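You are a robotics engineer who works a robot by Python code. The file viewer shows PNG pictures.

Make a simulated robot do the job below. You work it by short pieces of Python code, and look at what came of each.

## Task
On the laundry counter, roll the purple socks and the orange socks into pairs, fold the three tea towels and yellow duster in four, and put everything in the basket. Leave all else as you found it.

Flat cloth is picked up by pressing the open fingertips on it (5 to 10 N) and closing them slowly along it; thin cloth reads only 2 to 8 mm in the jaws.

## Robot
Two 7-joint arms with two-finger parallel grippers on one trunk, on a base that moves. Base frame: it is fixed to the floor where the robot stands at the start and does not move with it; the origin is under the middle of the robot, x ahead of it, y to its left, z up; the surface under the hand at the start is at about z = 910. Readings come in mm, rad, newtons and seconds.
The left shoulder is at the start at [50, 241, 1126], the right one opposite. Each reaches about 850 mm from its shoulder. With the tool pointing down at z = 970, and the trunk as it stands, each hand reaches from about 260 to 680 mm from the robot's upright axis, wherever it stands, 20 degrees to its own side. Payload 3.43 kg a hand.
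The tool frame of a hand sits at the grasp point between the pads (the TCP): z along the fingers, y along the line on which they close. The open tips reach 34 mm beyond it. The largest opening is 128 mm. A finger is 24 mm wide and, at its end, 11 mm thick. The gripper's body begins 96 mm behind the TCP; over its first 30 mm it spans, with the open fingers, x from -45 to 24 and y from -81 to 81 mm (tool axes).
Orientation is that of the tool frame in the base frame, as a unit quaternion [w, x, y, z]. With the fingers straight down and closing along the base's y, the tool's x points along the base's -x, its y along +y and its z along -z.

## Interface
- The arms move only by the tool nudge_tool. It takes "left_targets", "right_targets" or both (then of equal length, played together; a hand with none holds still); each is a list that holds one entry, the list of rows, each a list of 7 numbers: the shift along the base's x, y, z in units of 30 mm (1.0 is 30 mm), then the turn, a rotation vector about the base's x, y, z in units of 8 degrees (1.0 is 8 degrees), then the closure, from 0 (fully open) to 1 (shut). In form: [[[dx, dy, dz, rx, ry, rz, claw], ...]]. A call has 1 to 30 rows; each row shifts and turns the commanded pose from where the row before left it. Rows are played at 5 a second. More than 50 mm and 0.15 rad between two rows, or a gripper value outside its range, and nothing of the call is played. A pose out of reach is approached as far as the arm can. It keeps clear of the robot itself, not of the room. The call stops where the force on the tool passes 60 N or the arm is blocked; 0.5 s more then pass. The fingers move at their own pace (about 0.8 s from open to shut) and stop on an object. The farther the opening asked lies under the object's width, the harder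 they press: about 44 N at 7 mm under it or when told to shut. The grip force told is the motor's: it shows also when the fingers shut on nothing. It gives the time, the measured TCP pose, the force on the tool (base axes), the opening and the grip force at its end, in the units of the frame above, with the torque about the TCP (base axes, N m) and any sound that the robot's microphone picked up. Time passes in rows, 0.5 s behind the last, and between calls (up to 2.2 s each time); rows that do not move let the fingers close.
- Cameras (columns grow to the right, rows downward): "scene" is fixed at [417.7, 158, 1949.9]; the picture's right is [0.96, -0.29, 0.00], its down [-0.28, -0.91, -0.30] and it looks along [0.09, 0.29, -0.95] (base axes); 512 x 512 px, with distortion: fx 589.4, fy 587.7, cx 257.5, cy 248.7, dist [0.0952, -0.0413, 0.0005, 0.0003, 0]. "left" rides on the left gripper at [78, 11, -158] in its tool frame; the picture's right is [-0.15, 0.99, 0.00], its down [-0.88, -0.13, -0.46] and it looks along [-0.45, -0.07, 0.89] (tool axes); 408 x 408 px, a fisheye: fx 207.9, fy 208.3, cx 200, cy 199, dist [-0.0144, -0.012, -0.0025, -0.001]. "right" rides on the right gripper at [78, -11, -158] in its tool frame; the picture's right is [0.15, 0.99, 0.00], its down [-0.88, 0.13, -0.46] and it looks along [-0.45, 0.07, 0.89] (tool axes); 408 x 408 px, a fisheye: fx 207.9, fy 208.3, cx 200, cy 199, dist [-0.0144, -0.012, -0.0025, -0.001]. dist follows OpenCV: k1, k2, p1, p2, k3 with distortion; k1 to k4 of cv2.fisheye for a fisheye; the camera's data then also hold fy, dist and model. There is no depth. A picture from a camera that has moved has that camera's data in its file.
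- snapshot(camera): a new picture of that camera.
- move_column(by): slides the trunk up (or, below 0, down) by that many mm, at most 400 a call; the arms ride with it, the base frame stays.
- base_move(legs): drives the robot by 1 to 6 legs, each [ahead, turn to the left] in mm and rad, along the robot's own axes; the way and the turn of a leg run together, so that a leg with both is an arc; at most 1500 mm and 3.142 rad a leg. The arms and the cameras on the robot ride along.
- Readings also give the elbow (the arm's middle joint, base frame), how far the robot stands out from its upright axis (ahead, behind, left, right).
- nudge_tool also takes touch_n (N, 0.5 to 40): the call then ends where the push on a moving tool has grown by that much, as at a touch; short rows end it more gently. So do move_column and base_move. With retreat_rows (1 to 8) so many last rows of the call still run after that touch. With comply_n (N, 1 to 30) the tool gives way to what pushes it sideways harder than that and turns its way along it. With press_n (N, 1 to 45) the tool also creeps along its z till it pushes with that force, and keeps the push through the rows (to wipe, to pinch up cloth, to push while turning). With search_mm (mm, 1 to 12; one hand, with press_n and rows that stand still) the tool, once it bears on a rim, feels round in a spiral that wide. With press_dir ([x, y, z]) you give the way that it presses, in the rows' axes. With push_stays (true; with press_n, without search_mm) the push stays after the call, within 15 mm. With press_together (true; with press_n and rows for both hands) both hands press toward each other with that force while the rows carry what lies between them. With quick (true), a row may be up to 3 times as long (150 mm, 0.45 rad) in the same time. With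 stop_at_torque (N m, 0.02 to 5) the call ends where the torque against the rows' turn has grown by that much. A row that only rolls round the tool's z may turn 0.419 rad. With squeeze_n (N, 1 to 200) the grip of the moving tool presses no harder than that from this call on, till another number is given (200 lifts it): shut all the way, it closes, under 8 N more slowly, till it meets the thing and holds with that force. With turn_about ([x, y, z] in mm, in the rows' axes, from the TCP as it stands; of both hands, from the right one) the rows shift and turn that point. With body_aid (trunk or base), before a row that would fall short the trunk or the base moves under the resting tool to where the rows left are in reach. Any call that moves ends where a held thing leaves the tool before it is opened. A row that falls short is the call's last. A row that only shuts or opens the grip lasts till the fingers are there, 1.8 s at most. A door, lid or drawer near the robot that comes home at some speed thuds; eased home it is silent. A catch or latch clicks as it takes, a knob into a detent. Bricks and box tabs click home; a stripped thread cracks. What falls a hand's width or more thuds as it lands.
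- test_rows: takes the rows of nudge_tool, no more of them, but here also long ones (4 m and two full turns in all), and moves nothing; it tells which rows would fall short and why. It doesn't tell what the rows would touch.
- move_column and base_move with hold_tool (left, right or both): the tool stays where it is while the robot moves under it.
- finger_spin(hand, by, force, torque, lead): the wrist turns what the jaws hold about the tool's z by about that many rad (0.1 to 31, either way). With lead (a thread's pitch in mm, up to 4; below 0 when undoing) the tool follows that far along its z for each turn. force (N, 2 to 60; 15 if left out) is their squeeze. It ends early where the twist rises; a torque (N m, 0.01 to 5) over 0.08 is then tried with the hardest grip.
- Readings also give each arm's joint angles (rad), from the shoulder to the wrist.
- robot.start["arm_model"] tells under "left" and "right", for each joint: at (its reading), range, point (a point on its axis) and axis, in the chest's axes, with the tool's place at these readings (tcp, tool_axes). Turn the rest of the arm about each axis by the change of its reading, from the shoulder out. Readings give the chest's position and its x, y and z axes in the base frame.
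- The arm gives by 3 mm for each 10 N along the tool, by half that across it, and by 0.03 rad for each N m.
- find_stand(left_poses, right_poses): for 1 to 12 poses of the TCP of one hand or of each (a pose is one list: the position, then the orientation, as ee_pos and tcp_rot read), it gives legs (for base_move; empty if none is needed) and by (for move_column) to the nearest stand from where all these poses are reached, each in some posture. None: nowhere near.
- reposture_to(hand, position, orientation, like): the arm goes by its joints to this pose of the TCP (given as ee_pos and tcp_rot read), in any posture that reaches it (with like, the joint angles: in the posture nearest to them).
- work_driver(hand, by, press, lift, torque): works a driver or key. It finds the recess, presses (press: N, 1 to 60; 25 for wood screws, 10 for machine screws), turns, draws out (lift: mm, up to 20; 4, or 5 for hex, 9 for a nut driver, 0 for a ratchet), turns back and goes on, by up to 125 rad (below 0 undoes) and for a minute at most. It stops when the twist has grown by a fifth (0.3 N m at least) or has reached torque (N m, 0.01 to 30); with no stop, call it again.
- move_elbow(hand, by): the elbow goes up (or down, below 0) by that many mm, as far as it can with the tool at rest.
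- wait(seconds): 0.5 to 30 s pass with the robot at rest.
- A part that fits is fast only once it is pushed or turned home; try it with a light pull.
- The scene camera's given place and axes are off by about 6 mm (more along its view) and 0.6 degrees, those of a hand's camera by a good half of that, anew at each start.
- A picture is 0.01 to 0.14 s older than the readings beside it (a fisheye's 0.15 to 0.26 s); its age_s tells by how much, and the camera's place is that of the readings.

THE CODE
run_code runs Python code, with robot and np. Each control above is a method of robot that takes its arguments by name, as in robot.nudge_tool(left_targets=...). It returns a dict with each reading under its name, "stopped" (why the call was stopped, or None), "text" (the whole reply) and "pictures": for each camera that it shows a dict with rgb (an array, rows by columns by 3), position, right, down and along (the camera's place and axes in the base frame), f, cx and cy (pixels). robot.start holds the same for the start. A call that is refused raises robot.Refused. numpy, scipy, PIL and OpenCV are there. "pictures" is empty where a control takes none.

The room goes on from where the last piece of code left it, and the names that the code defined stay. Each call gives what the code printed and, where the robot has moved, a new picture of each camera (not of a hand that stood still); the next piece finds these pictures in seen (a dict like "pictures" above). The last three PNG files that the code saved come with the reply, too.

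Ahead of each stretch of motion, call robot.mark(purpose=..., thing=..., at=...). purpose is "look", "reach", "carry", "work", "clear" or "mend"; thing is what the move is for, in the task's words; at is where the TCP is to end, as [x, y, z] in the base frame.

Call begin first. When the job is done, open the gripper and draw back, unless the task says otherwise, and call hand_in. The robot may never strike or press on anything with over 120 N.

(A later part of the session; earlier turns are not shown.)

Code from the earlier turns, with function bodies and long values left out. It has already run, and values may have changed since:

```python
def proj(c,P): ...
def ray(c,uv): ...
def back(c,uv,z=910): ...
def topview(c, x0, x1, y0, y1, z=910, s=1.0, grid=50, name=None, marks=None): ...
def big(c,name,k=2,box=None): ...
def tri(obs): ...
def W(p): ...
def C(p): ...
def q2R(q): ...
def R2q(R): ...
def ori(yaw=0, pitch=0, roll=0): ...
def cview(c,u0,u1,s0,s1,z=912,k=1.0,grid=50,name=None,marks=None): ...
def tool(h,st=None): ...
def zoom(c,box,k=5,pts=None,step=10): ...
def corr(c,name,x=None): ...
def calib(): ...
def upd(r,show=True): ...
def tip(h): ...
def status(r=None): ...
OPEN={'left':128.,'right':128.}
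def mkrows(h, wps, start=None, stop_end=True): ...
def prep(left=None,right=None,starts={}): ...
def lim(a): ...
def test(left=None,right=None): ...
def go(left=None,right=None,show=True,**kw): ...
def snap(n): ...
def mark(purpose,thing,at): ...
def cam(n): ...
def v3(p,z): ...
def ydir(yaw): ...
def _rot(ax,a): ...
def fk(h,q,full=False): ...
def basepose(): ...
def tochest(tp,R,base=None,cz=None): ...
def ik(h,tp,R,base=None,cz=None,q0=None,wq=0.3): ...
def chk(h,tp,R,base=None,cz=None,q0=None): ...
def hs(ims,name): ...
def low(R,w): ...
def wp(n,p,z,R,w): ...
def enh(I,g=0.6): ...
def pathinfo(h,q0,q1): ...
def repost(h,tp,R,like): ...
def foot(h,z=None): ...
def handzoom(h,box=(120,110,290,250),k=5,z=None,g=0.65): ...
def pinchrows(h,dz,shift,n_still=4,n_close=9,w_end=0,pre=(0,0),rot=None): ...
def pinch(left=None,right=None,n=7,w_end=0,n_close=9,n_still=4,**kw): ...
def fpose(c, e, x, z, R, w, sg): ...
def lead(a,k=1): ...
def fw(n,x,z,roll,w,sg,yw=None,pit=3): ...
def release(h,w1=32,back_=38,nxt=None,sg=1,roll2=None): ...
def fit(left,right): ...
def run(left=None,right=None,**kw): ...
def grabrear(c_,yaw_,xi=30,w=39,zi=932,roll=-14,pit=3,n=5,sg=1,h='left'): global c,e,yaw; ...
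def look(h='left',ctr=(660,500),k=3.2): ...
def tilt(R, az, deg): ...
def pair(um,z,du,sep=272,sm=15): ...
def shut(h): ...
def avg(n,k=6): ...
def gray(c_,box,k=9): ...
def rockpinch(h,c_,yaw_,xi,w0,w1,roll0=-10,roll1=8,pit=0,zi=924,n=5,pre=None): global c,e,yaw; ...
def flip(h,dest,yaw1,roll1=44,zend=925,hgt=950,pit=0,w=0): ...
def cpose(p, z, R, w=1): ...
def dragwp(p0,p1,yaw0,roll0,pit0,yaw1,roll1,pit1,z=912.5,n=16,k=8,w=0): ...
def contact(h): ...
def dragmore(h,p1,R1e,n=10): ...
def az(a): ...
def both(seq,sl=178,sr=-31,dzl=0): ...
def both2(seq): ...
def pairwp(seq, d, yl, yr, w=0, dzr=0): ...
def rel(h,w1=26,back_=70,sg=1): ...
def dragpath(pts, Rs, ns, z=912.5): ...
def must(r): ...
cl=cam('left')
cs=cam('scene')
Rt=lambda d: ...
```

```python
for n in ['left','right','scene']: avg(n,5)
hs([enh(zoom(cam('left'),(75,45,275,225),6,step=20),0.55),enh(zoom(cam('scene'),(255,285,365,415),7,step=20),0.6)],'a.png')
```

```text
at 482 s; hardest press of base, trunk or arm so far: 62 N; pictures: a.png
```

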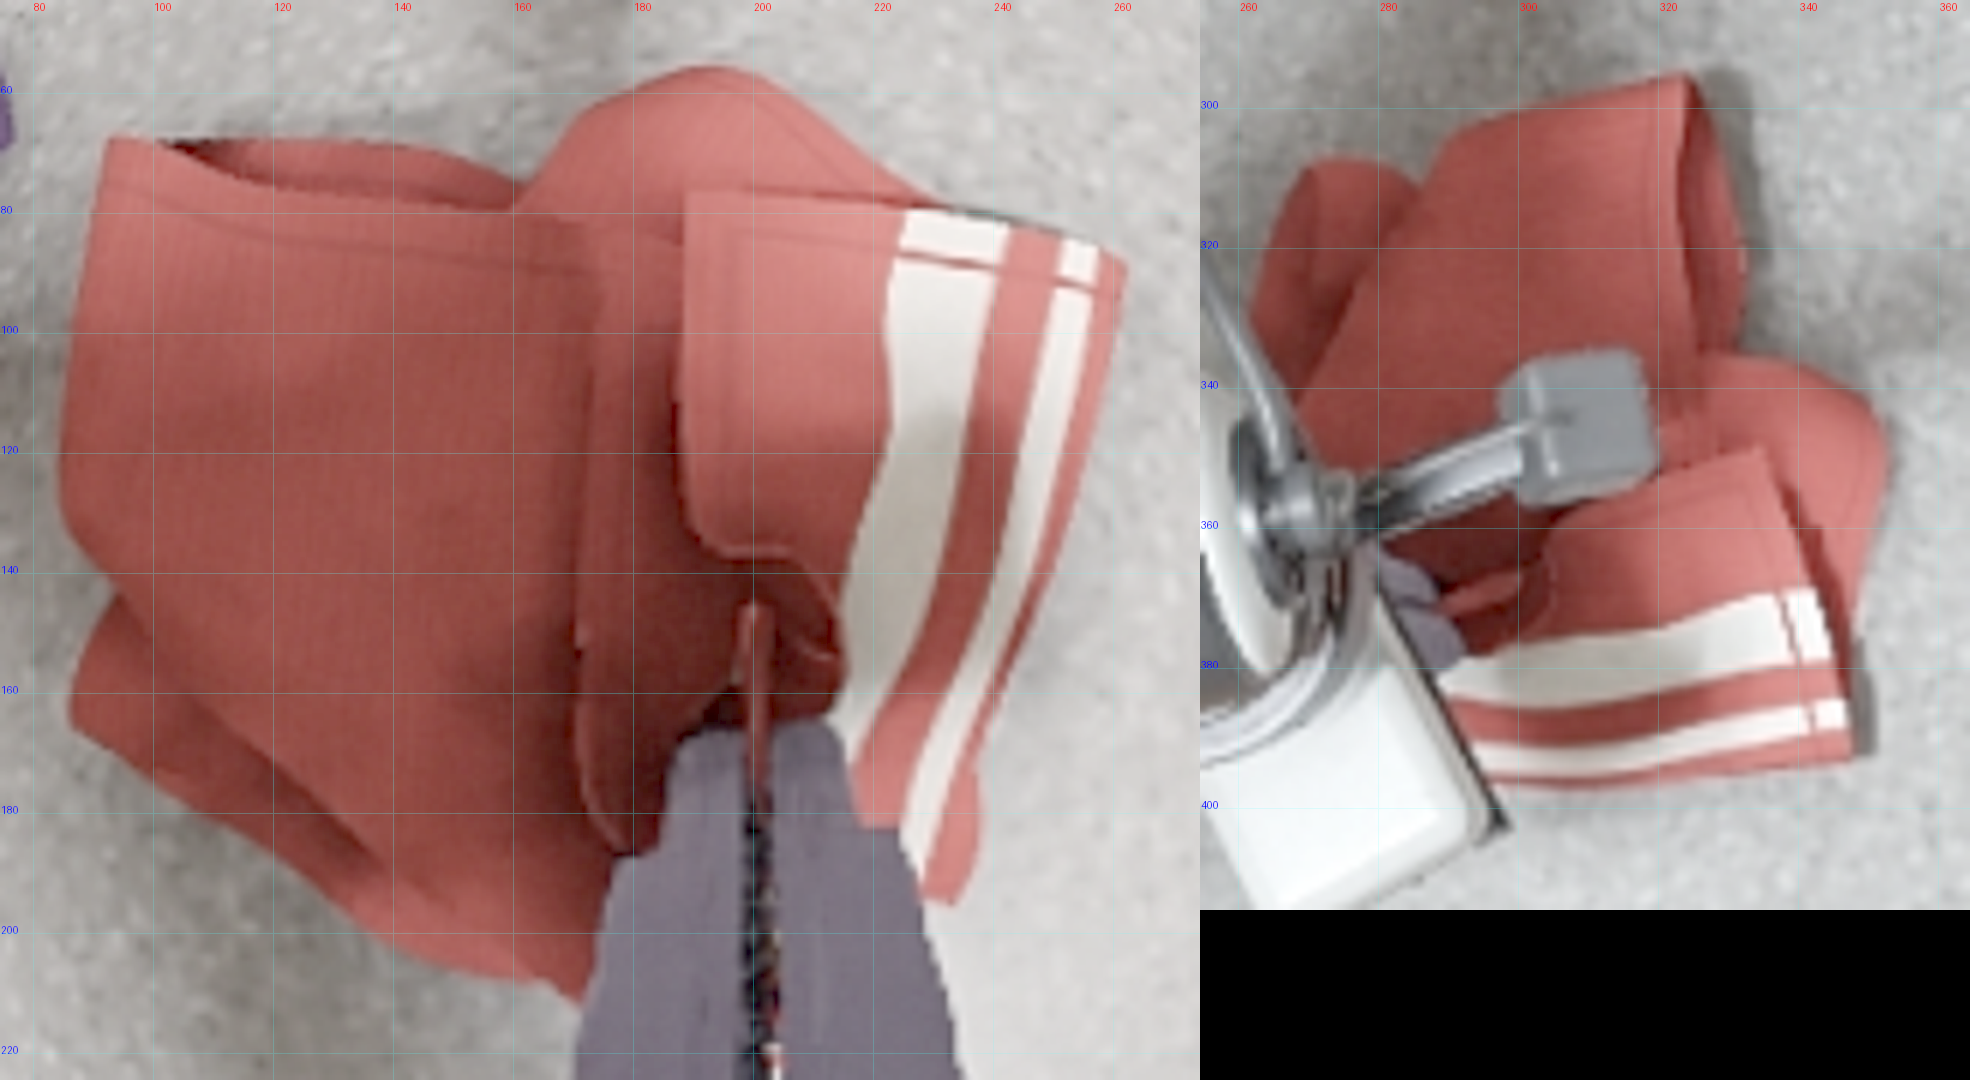

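```python
cl=cam('left');cs=cam('scene')
for a_,b_ in [((188.3,76.3),(335,348.7)),((262,89),(347.3,393)),((225,79.5),(340.5,368.7)),((92,67),(324,295.5)),((173,83),(325,346)),((189,130),(305.5,358))]:
    P_,res=tri([(cl,a_),(cs,b_)]); print(C(P_).round(),res)
```

```text
[620. 157. 951.] [1. 1.]
[606.  85. 929.] [1.7 1.7]
[613. 124. 946.] [1.7 1.7]
[645. 240. 971.] [1. 1.]
[600. 166. 994.] [2.8 2.8]
[569. 165. 952.] [1.5 1.5]
at 482 s; hardest press of base, trunk or arm so far: 62 N; pictures: none, as the robot has not moved
```

```python
mark('mend','red tea towel',(598,122,965))
OPEN['left']=2.6
tl=tip('left')
Lw=[(3,tl+[0,0,2],None,26),(4,tl+[-18,12,65],None,36),(7,(570,300,1020),ori(-180),46)]
Rw=[(3,(600,-5,1010),ori(100),50),(4,(600,30,1010),ori(130),46),(7,(597,121,972),ori(178),44)]
must(run(Lw,Rw,ld=1))
for n in ['left','right','scene']: avg(n,2)
hs([enh(zoom(cam('right'),(120,90,290,240),6,pts=proj(cam('right'),foot('right',940)),step=1000),0.6),enh(cview(cam('left'),480,700,50,290,z=940,k=3.6,grid=20),0.6)],'a.png')
```

```text
| left joints allow a turn about the tool's z of: [1.047, -4.712]
  | right joints allow a turn about the tool's z of: [4.887, -1.047]
  | hardest press of base, trunk or arm so far: 62 N
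  | stops so far: 3
left tip [ 570.   300.1 1019.5] yaw/roll/pitch [179.7   0.3   0.3] w 45.5 F [-0.7  0.2 -1.2] g 0.0 q [ 1.55  0.69 -1.36  1.93  1.63 -1.76 -1.81]
right tip [597.  120.9 972.2] yaw/roll/pitch [ 1.781e+02 -2.000e-01 -1.000e-01] w 43.7 F [ 0.1 -0.   0.2] g 0.2 q [ 1.6   0.29 -1.57  1.57  1.59 -1.57 -1.92]
t 485.7 base [141. 188.] -5.3 chest z 1232.3
at 486 s; hardest press of base, trunk or arm so far: 62 N; pictures: scene, right, left, a.png
```

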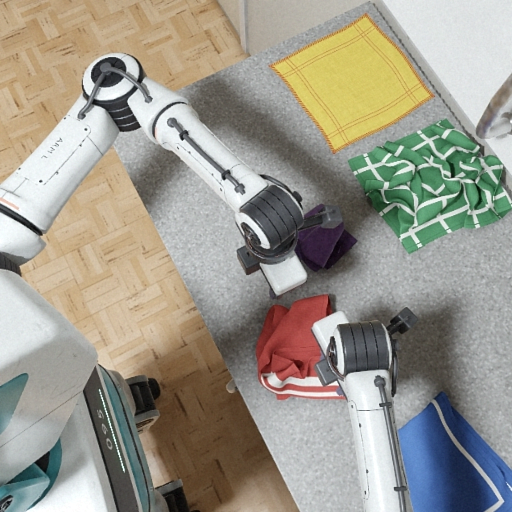

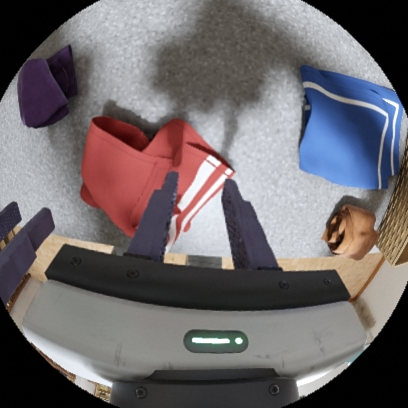

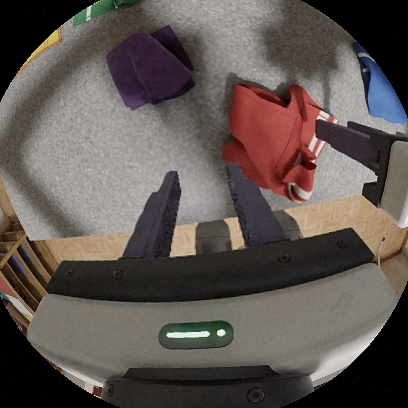

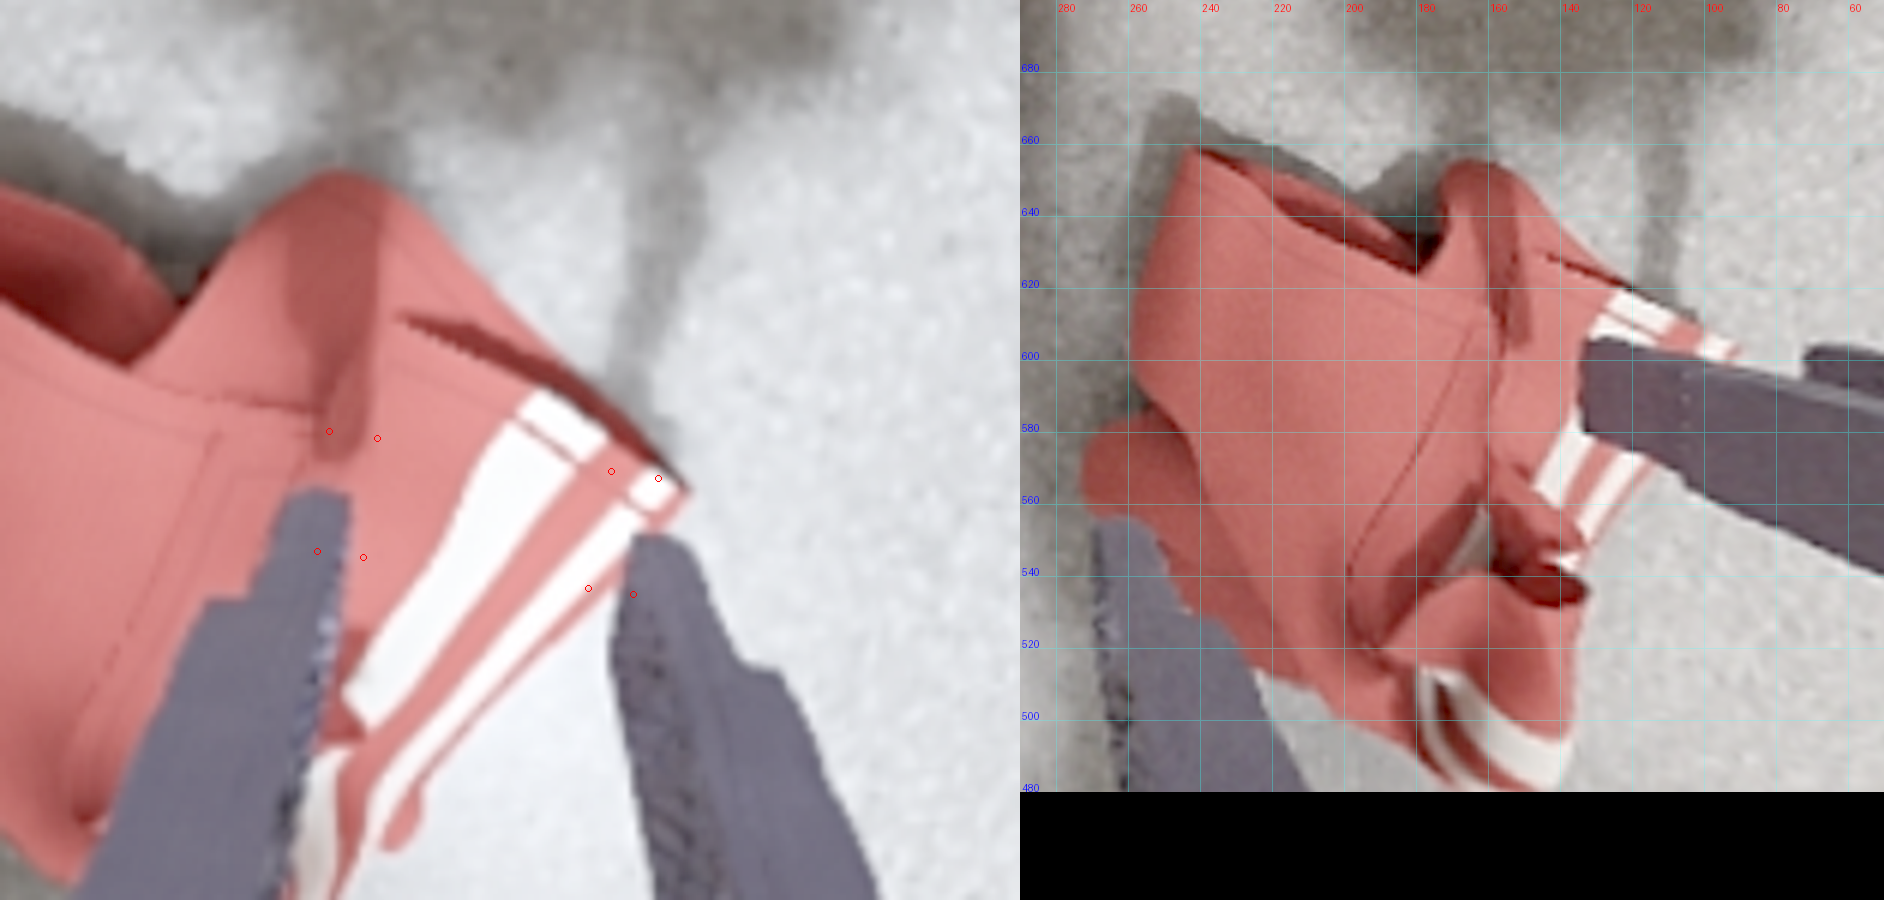

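```python
cr=cam('right');cl=cam('left')
f_=lambda x,y:(120+x/6-.5,90+y/6-.5)
pl_=lambda u,s:proj(cl,W(np.array([[u,s,940.]])))[0]
for a_,b_ in [(f_(537,390),pl_(620.5,125)),(f_(660,465),pl_(607,98)),(f_(372,312),pl_(634,153))]:
    P_,res=tri([(cr,a_),(cl,b_)]); print(C(P_).round(),res)
print(C(back(cr,[f_(345,690),f_(400,770),f_(690,490),f_(205,410),f_(70,760)],938)).round()[:,:2].tolist())
```

```text
[618. 113. 922.] [0.7 0.7]
[605.  87. 924.] [0.5 0.5]
[632. 147. 929.] [1.3 1.3]
[[555.0, 145.0], [538.0, 132.0], [606.0, 83.0], [612.0, 175.0], [531.0, 204.0]]
at 486 s; hardest press of base, trunk or arm so far: 62 N; pictures: none, as the robot has not moved
```

```python
must(run(None,[(5,(597,123,926),ori(156),44)],show=False))
r=pinch(right=(-8,18*az(-114)),n=4,n_still=3,n_close=8)
for n in ['left','right']: snap(n)
hs([enh(zoom(cam('right'),(120,90,290,240),6,step=1000),0.6),enh(cview(cam('left'),480,700,50,290,z=930,k=3.6,grid=20),0.6)],'a.png')
```

```text
| right joints allow a turn about the tool's z of: [4.538, -1.396]
  | hardest press of base, trunk or arm so far: 62 N
  | stops so far: 3
left tip [ 569.7  299.8 1019.5] yaw/roll/pitch [1.797e+02 3.000e-01 1.000e-01] w 45.5 F [-0.8  0.8 -1.8] g 0.1 q [ 1.55  0.69 -1.36  1.93  1.63 -1.76 -1.81]
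right tip [589.9 106.4 915.6] yaw/roll/pitch [155.8  -0.2   0.3] w 0.0 F [1.3 1.3 3.8] g 34.2 q [ 1.51  0.33 -1.64  1.61  1.51 -1.48 -1.53]
t 490.3 base [141. 188.] -5.3 chest z 1232.3
at 490 s; hardest press of base, trunk or arm so far: 62 N; pictures: scene, right, a.png
```

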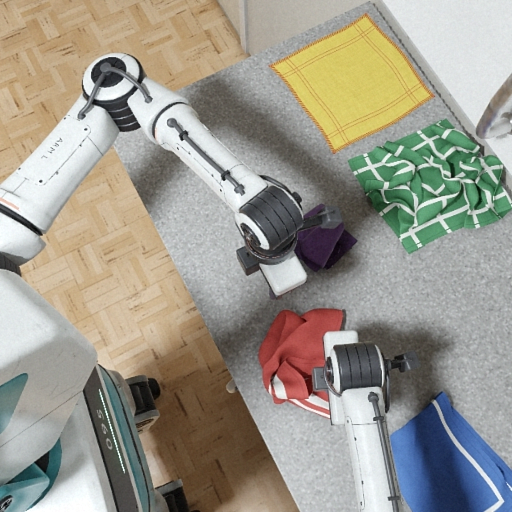

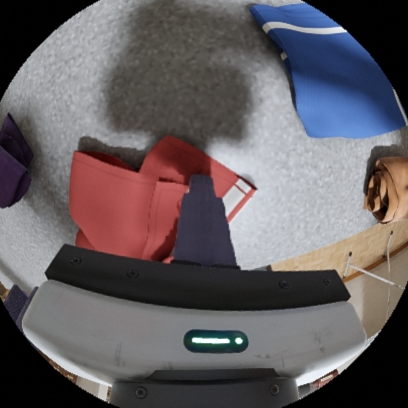

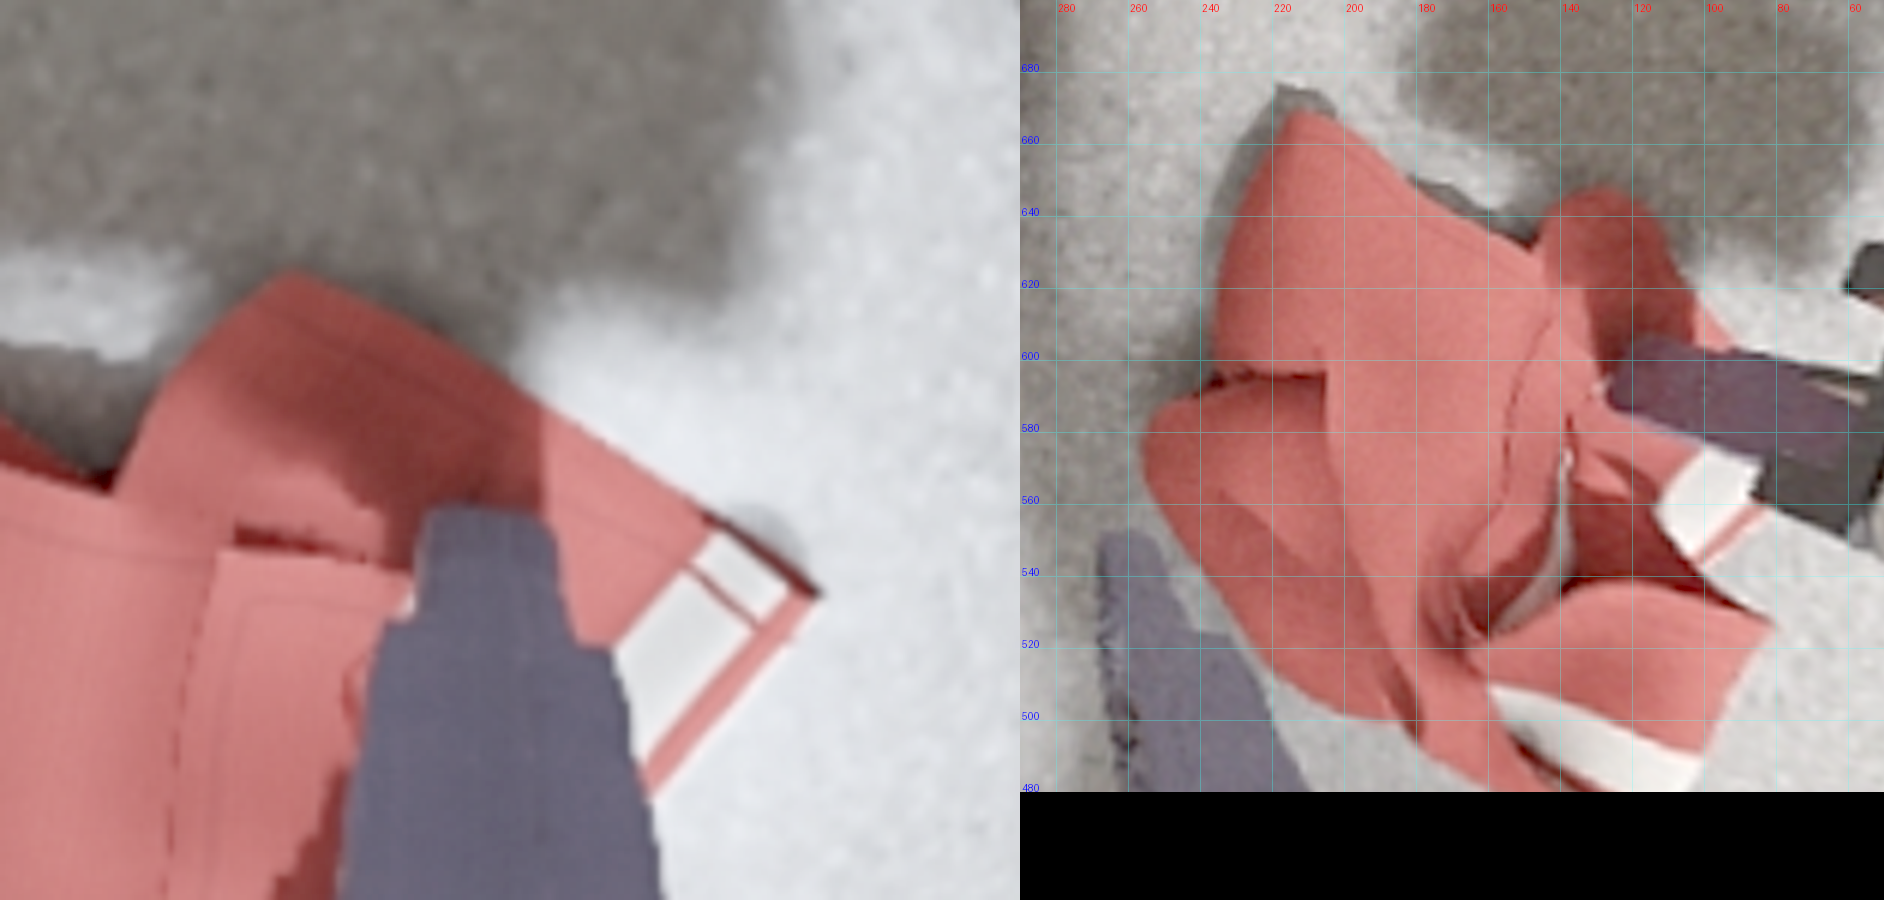

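```python
tr=tip('right')
must(run(None,[(3,tr+[0,0,25],None,0),(4,tr+[-2,-22,62],None,46)],show=False))
for n in ['left','right','scene']: avg(n,3)
hs([enh(zoom(cam('right'),(70,100,270,260),5,step=20),0.6),enh(cview(cam('left'),440,690,20,280,z=922,k=3.2,grid=20),0.6)],'a.png')
hs([enh(cview(cam(n),440,690,20,280,z=922,k=3.2,grid=20),0.6) for n in ('right','scene')],'b.png')
```

```text
at 492 s; hardest press of base, trunk or arm so far: 62 N; pictures: scene, right, a.png, b.png
```

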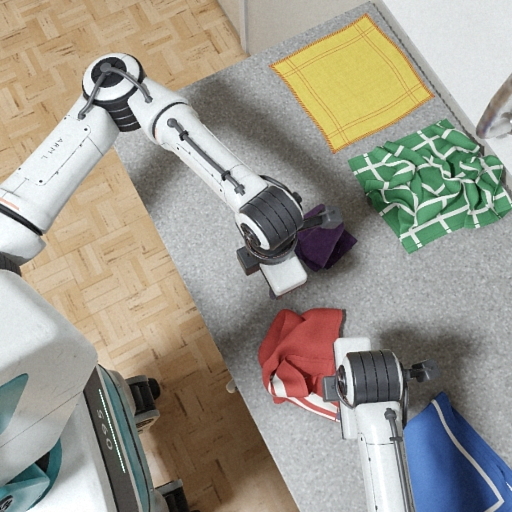

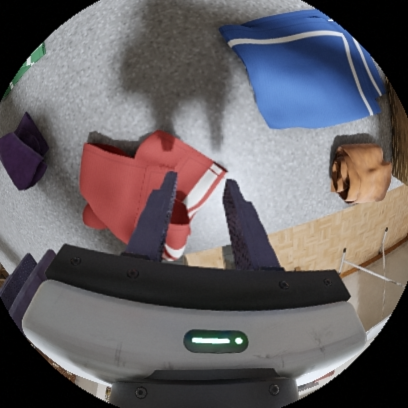

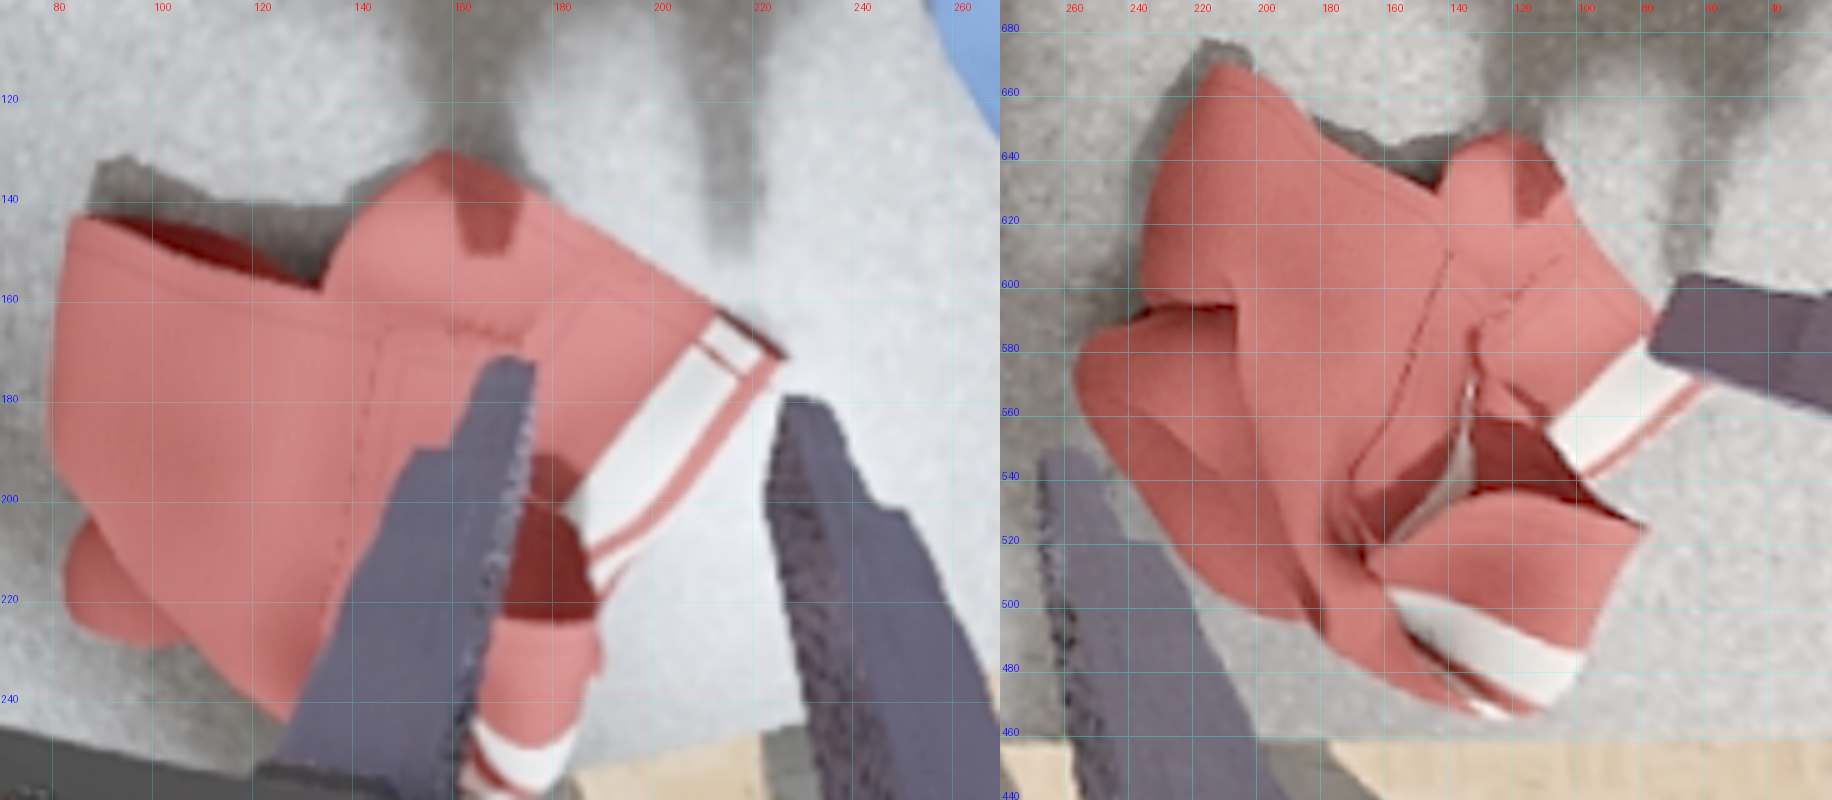

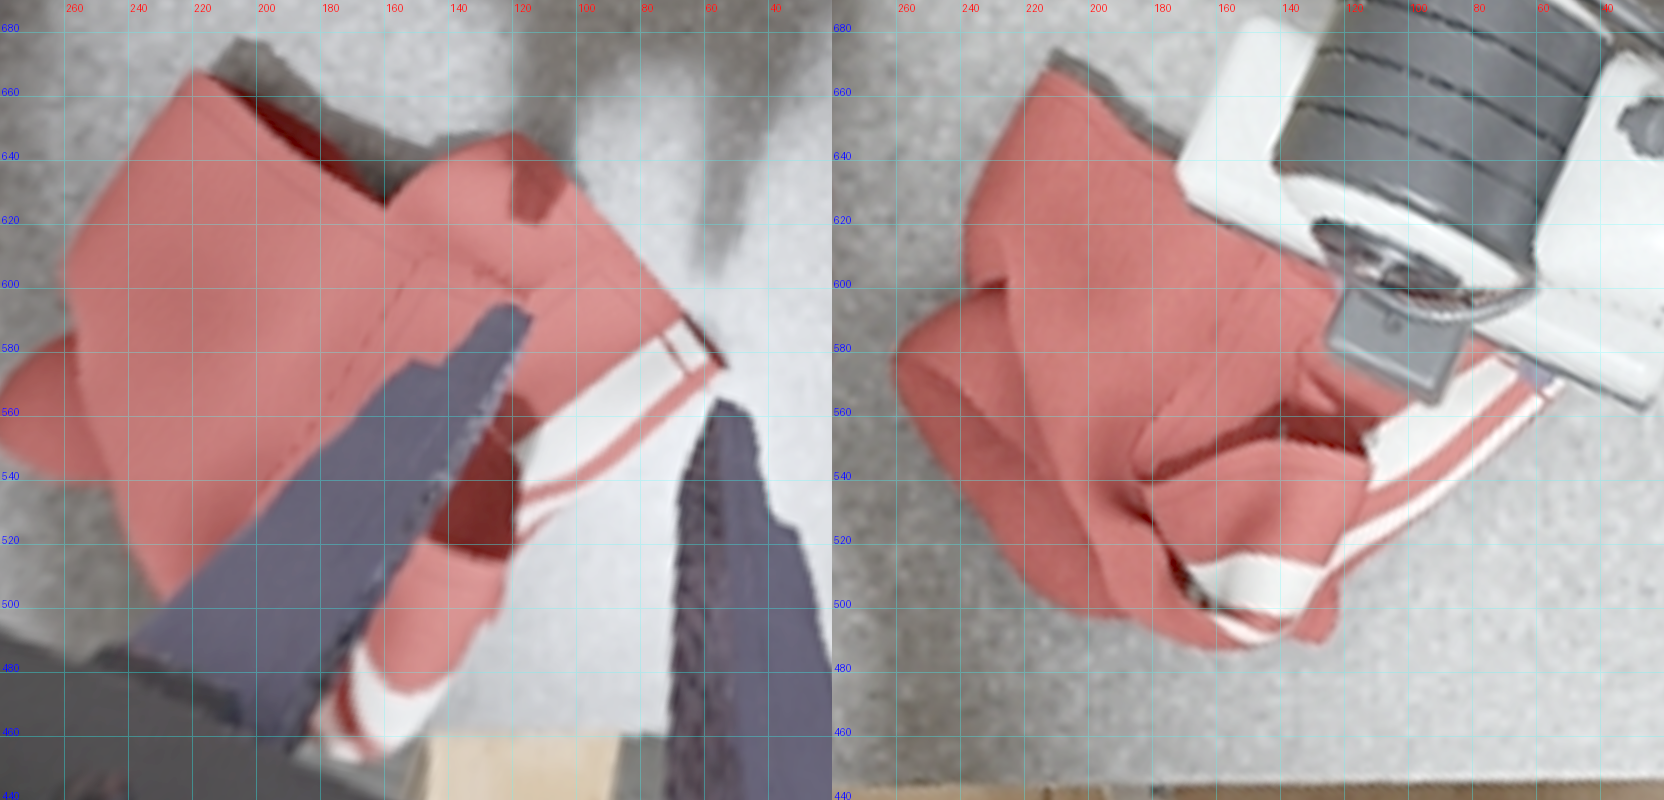

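```python
R_=ori(135,0,-3)
must(run(None,[(6,(577,81,925),R_,50)],show=False))
r=pinch(right=(-10,22*az(-135)),n=8,n_still=3,n_close=9)
for n in ['left','right']: snap(n)
hs([enh(zoom(cam('right'),(120,90,290,240),6,step=1000),0.6),enh(cview(cam('left'),480,700,20,260,z=925,k=3.6,grid=20),0.6)],'a.png')
```

```text
| right joints allow a turn about the tool's z of: [4.189, -1.745]
  | hardest press of base, trunk or arm so far: 62 N
  | stops so far: 3
left tip [ 569.4  299.9 1019.7] yaw/roll/pitch [1.797e+02 3.000e-01 1.000e-01] w 45.5 F [-1.1  0.7 -1. ] g 0.0 q [ 1.55  0.69 -1.36  1.93  1.63 -1.76 -1.81]
right tip [563.4  67.2 912.2] yaw/roll/pitch [ 1.35e+02 -3.80e+00  1.00e-01] w 2.3 F [ 2.   1.9 10.2] g 44.4 q [ 1.48  0.53 -1.63  1.85  1.44 -1.43 -1.12]
t 497.2 base [141. 188.] -5.3 chest z 1232.3
at 497 s; hardest press of base, trunk or arm so far: 62 N; pictures: scene, right, a.png
```

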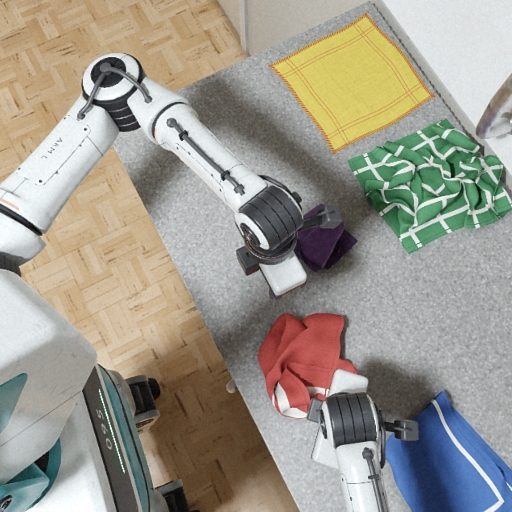

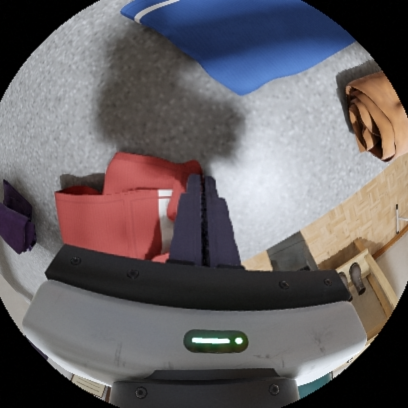

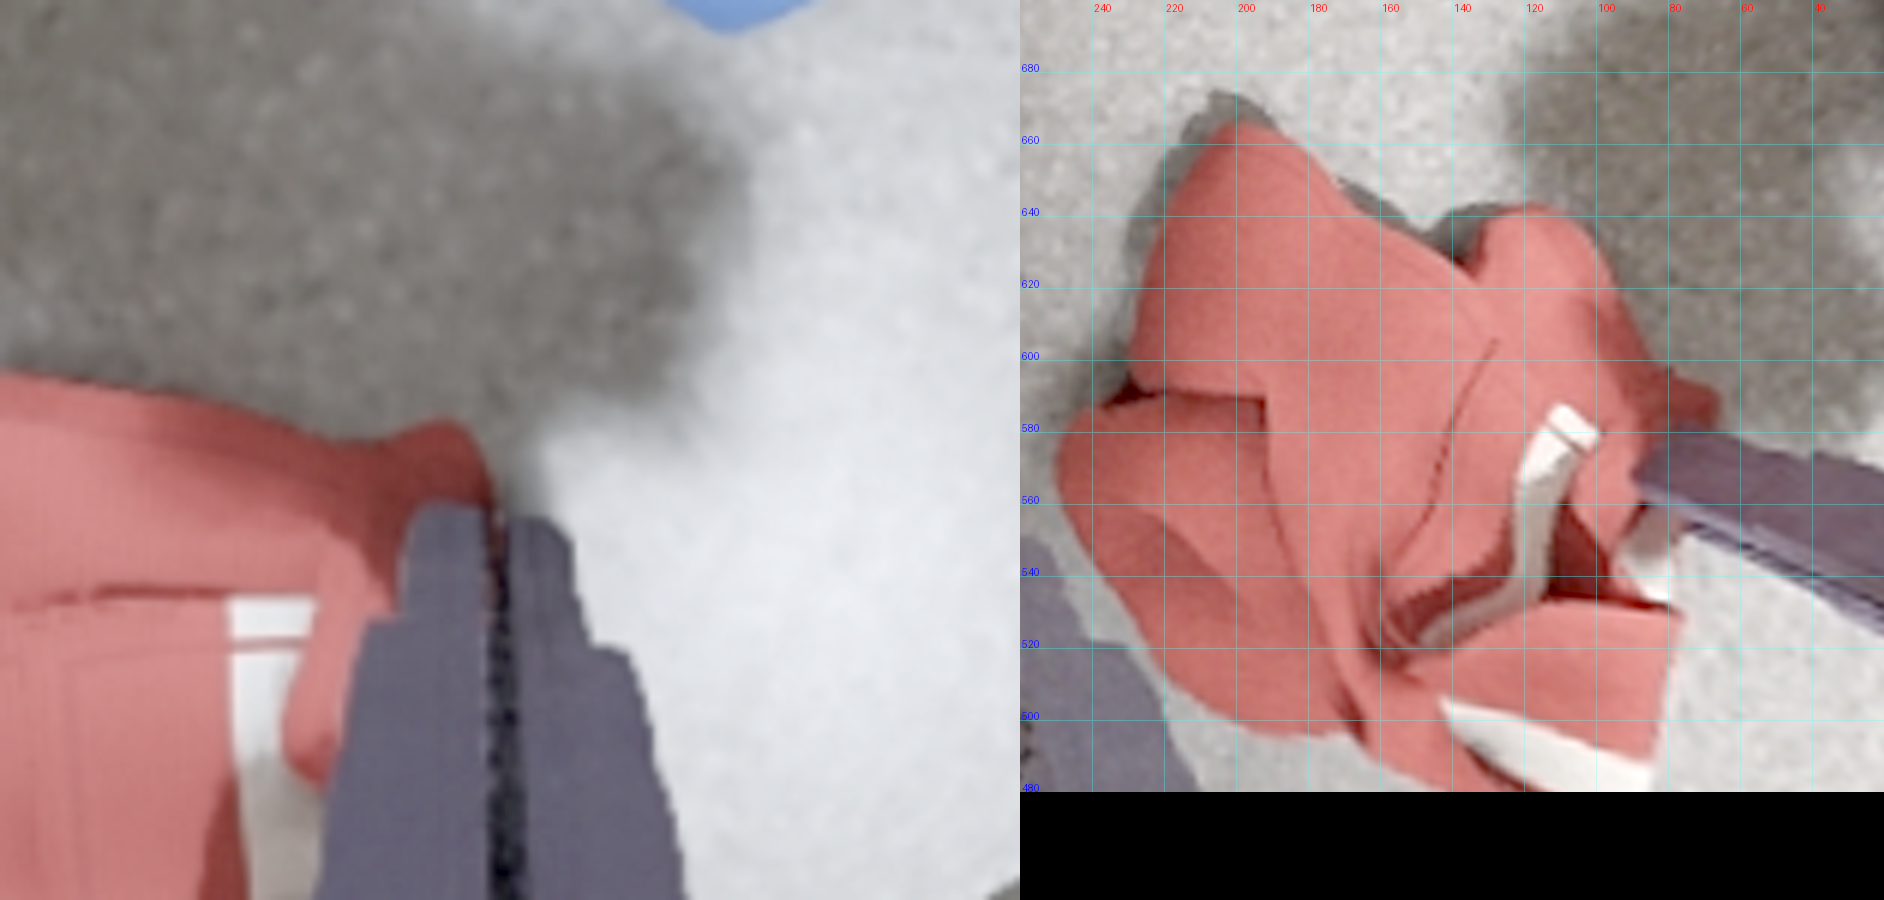

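```python
must(run(None,[(4,(563,55,965),ori(128),0),(5,(565,-15,990),ori(105,10),0)]))
for n in ['left','right','scene']: avg(n,3)
hs([enh(cview(cam(n),440,700,-30,270,z=925,k=3.2,grid=20),0.6) for n in ('left','scene')],'b.png')
```

```text
| right joints allow a turn about the tool's z of: [3.84, -2.094]
  | hardest press of base, trunk or arm so far: 62 N
  | stops so far: 3
left tip [ 569.9  300.  1022.3] yaw/roll/pitch [1.797e+02 3.000e-01 1.000e-01] w 45.5 F [-1.6  1.9 -1.7] g 0.1 q [ 1.56  0.69 -1.36  1.93  1.64 -1.76 -1.81]
right tip [563.1 -16.3 985.5] yaw/roll/pitch [105.3   0.4   9.8] w 2.3 F [-0.8  0.1  0.4] g 43.8 q [ 1.56  0.81 -1.5   1.82  1.72 -1.54 -0.92]
t 499.5 base [141. 188.] -5.3 chest z 1232.3
at 500 s; hardest press of base, trunk or arm so far: 62 N; pictures: scene, right, b.png
```

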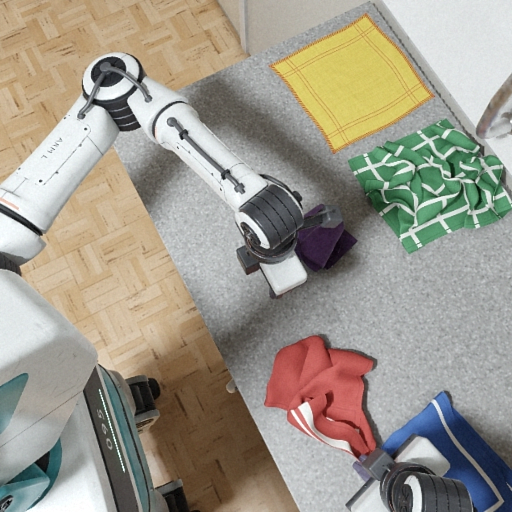

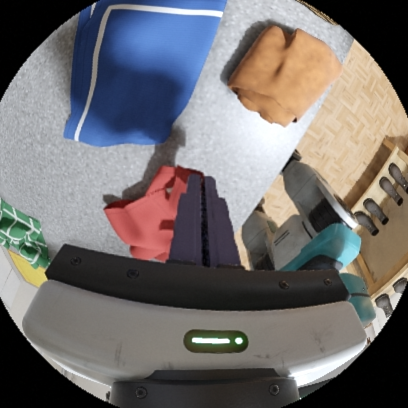

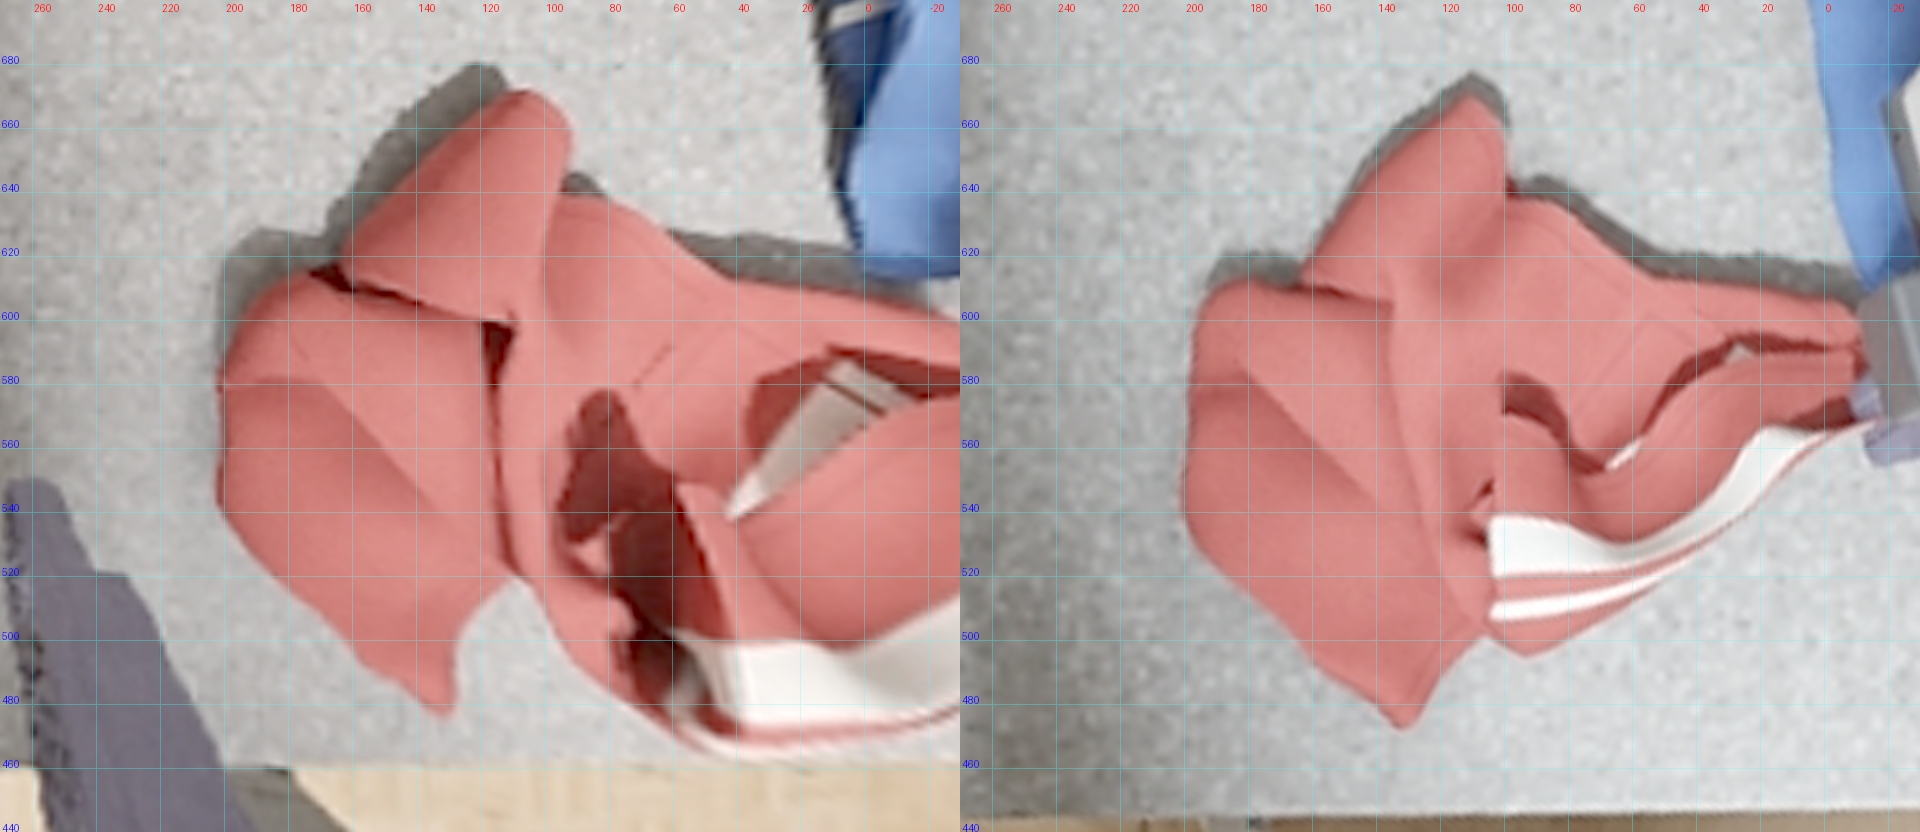

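```python
R_=tilt(ori(95,25),0,8)
chk('right',(545,50,1290),R_)
mark('mend','red tea towel',(545,50,1290))
must(run(None,[(12,(545,50,1290),R_,0)]))
for n in ['left','right','scene']: snap(n)
hs([enh(zoom(cam('left'),(250,60,408,260),4,step=20),0.7),enh(zoom(cam('right'),(130,40,280,240),4,step=20),0.7),enh(zoom(cam('scene'),(250,312,410,512),4,step=20),0.7)],'a.png')
```

```text
right [ 545   50 1290] base None q [ 2.03  0.67 -1.2   1.55  2.15 -1.77 -0.62] err 0.0
  | right joints allow a turn about the tool's z of: [4.014, -2.443]
  | hardest press of base, trunk or arm so far: 62 N
  | stops so far: 3
left tip [ 569.9  299.8 1022.3] yaw/roll/pitch [1.797e+02 3.000e-01 1.000e-01] w 45.5 F [-1.3  0.8 -0.9] g 0.0 q [ 1.56  0.69 -1.36  1.93  1.64 -1.76 -1.81]
right tip [ 544.4   50.4 1290.3] yaw/roll/pitch [94.9 -7.8 24.2] w 2.3 F [ 0.1 -0.5 -2. ] g 44.1 q [ 2.01  0.67 -1.17  1.56  2.14 -1.79 -0.61]
t 502.4 base [141. 188.] -5.3 chest z 1232.2
at 503 s; hardest press of base, trunk or arm so far: 62 N; pictures: scene, right, a.png
```

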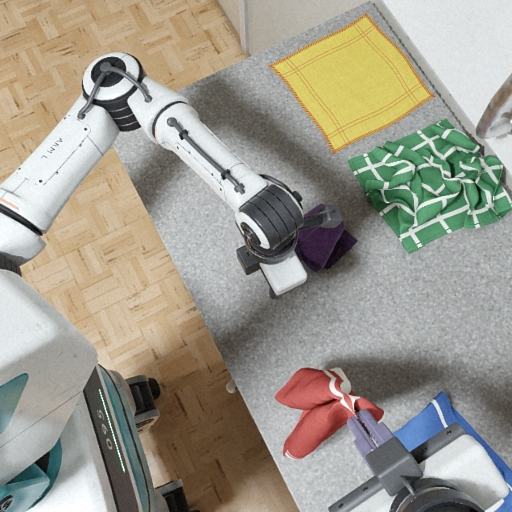

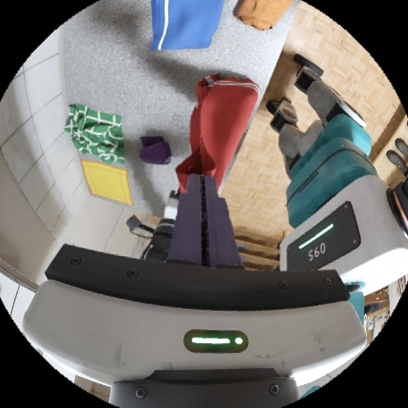

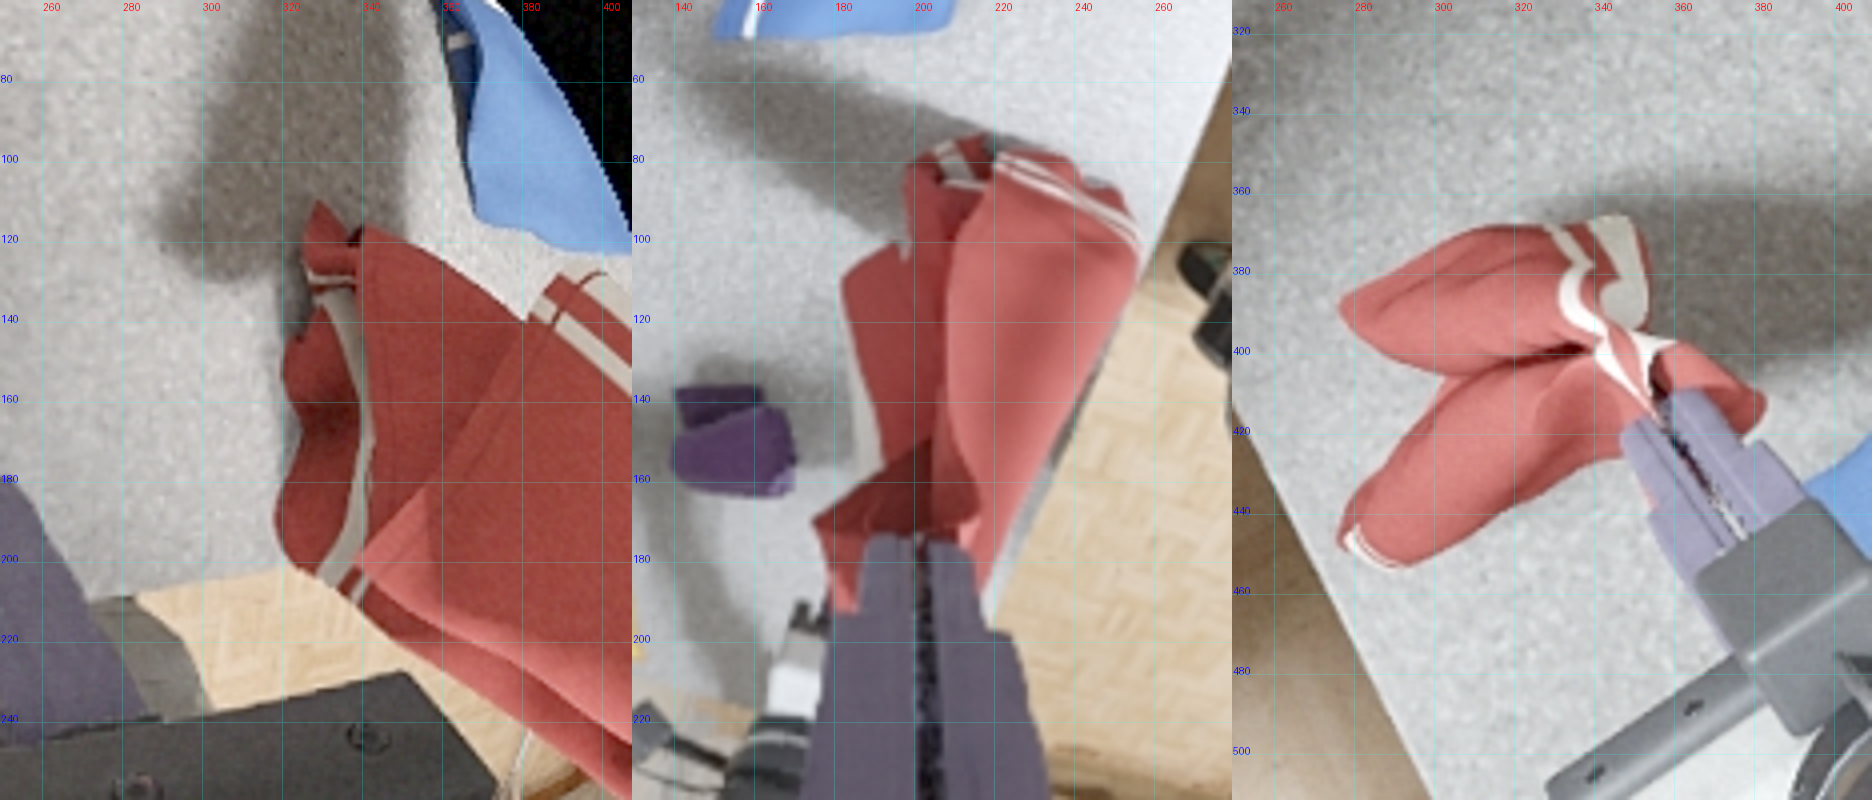

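```python
for n in ['left','right','scene']: avg(n,4)
hs([enh(zoom(cam('left'),(320,95,408,215),7,step=10),0.6),enh(zoom(cam('right'),(165,70,235,190),7,step=10),0.6),enh(zoom(cam('scene'),(300,345,400,440),8,step=10),0.7)],'a.png')
```

```text
at 504 s; hardest press of base, trunk or arm so far: 62 N; pictures: a.png
```

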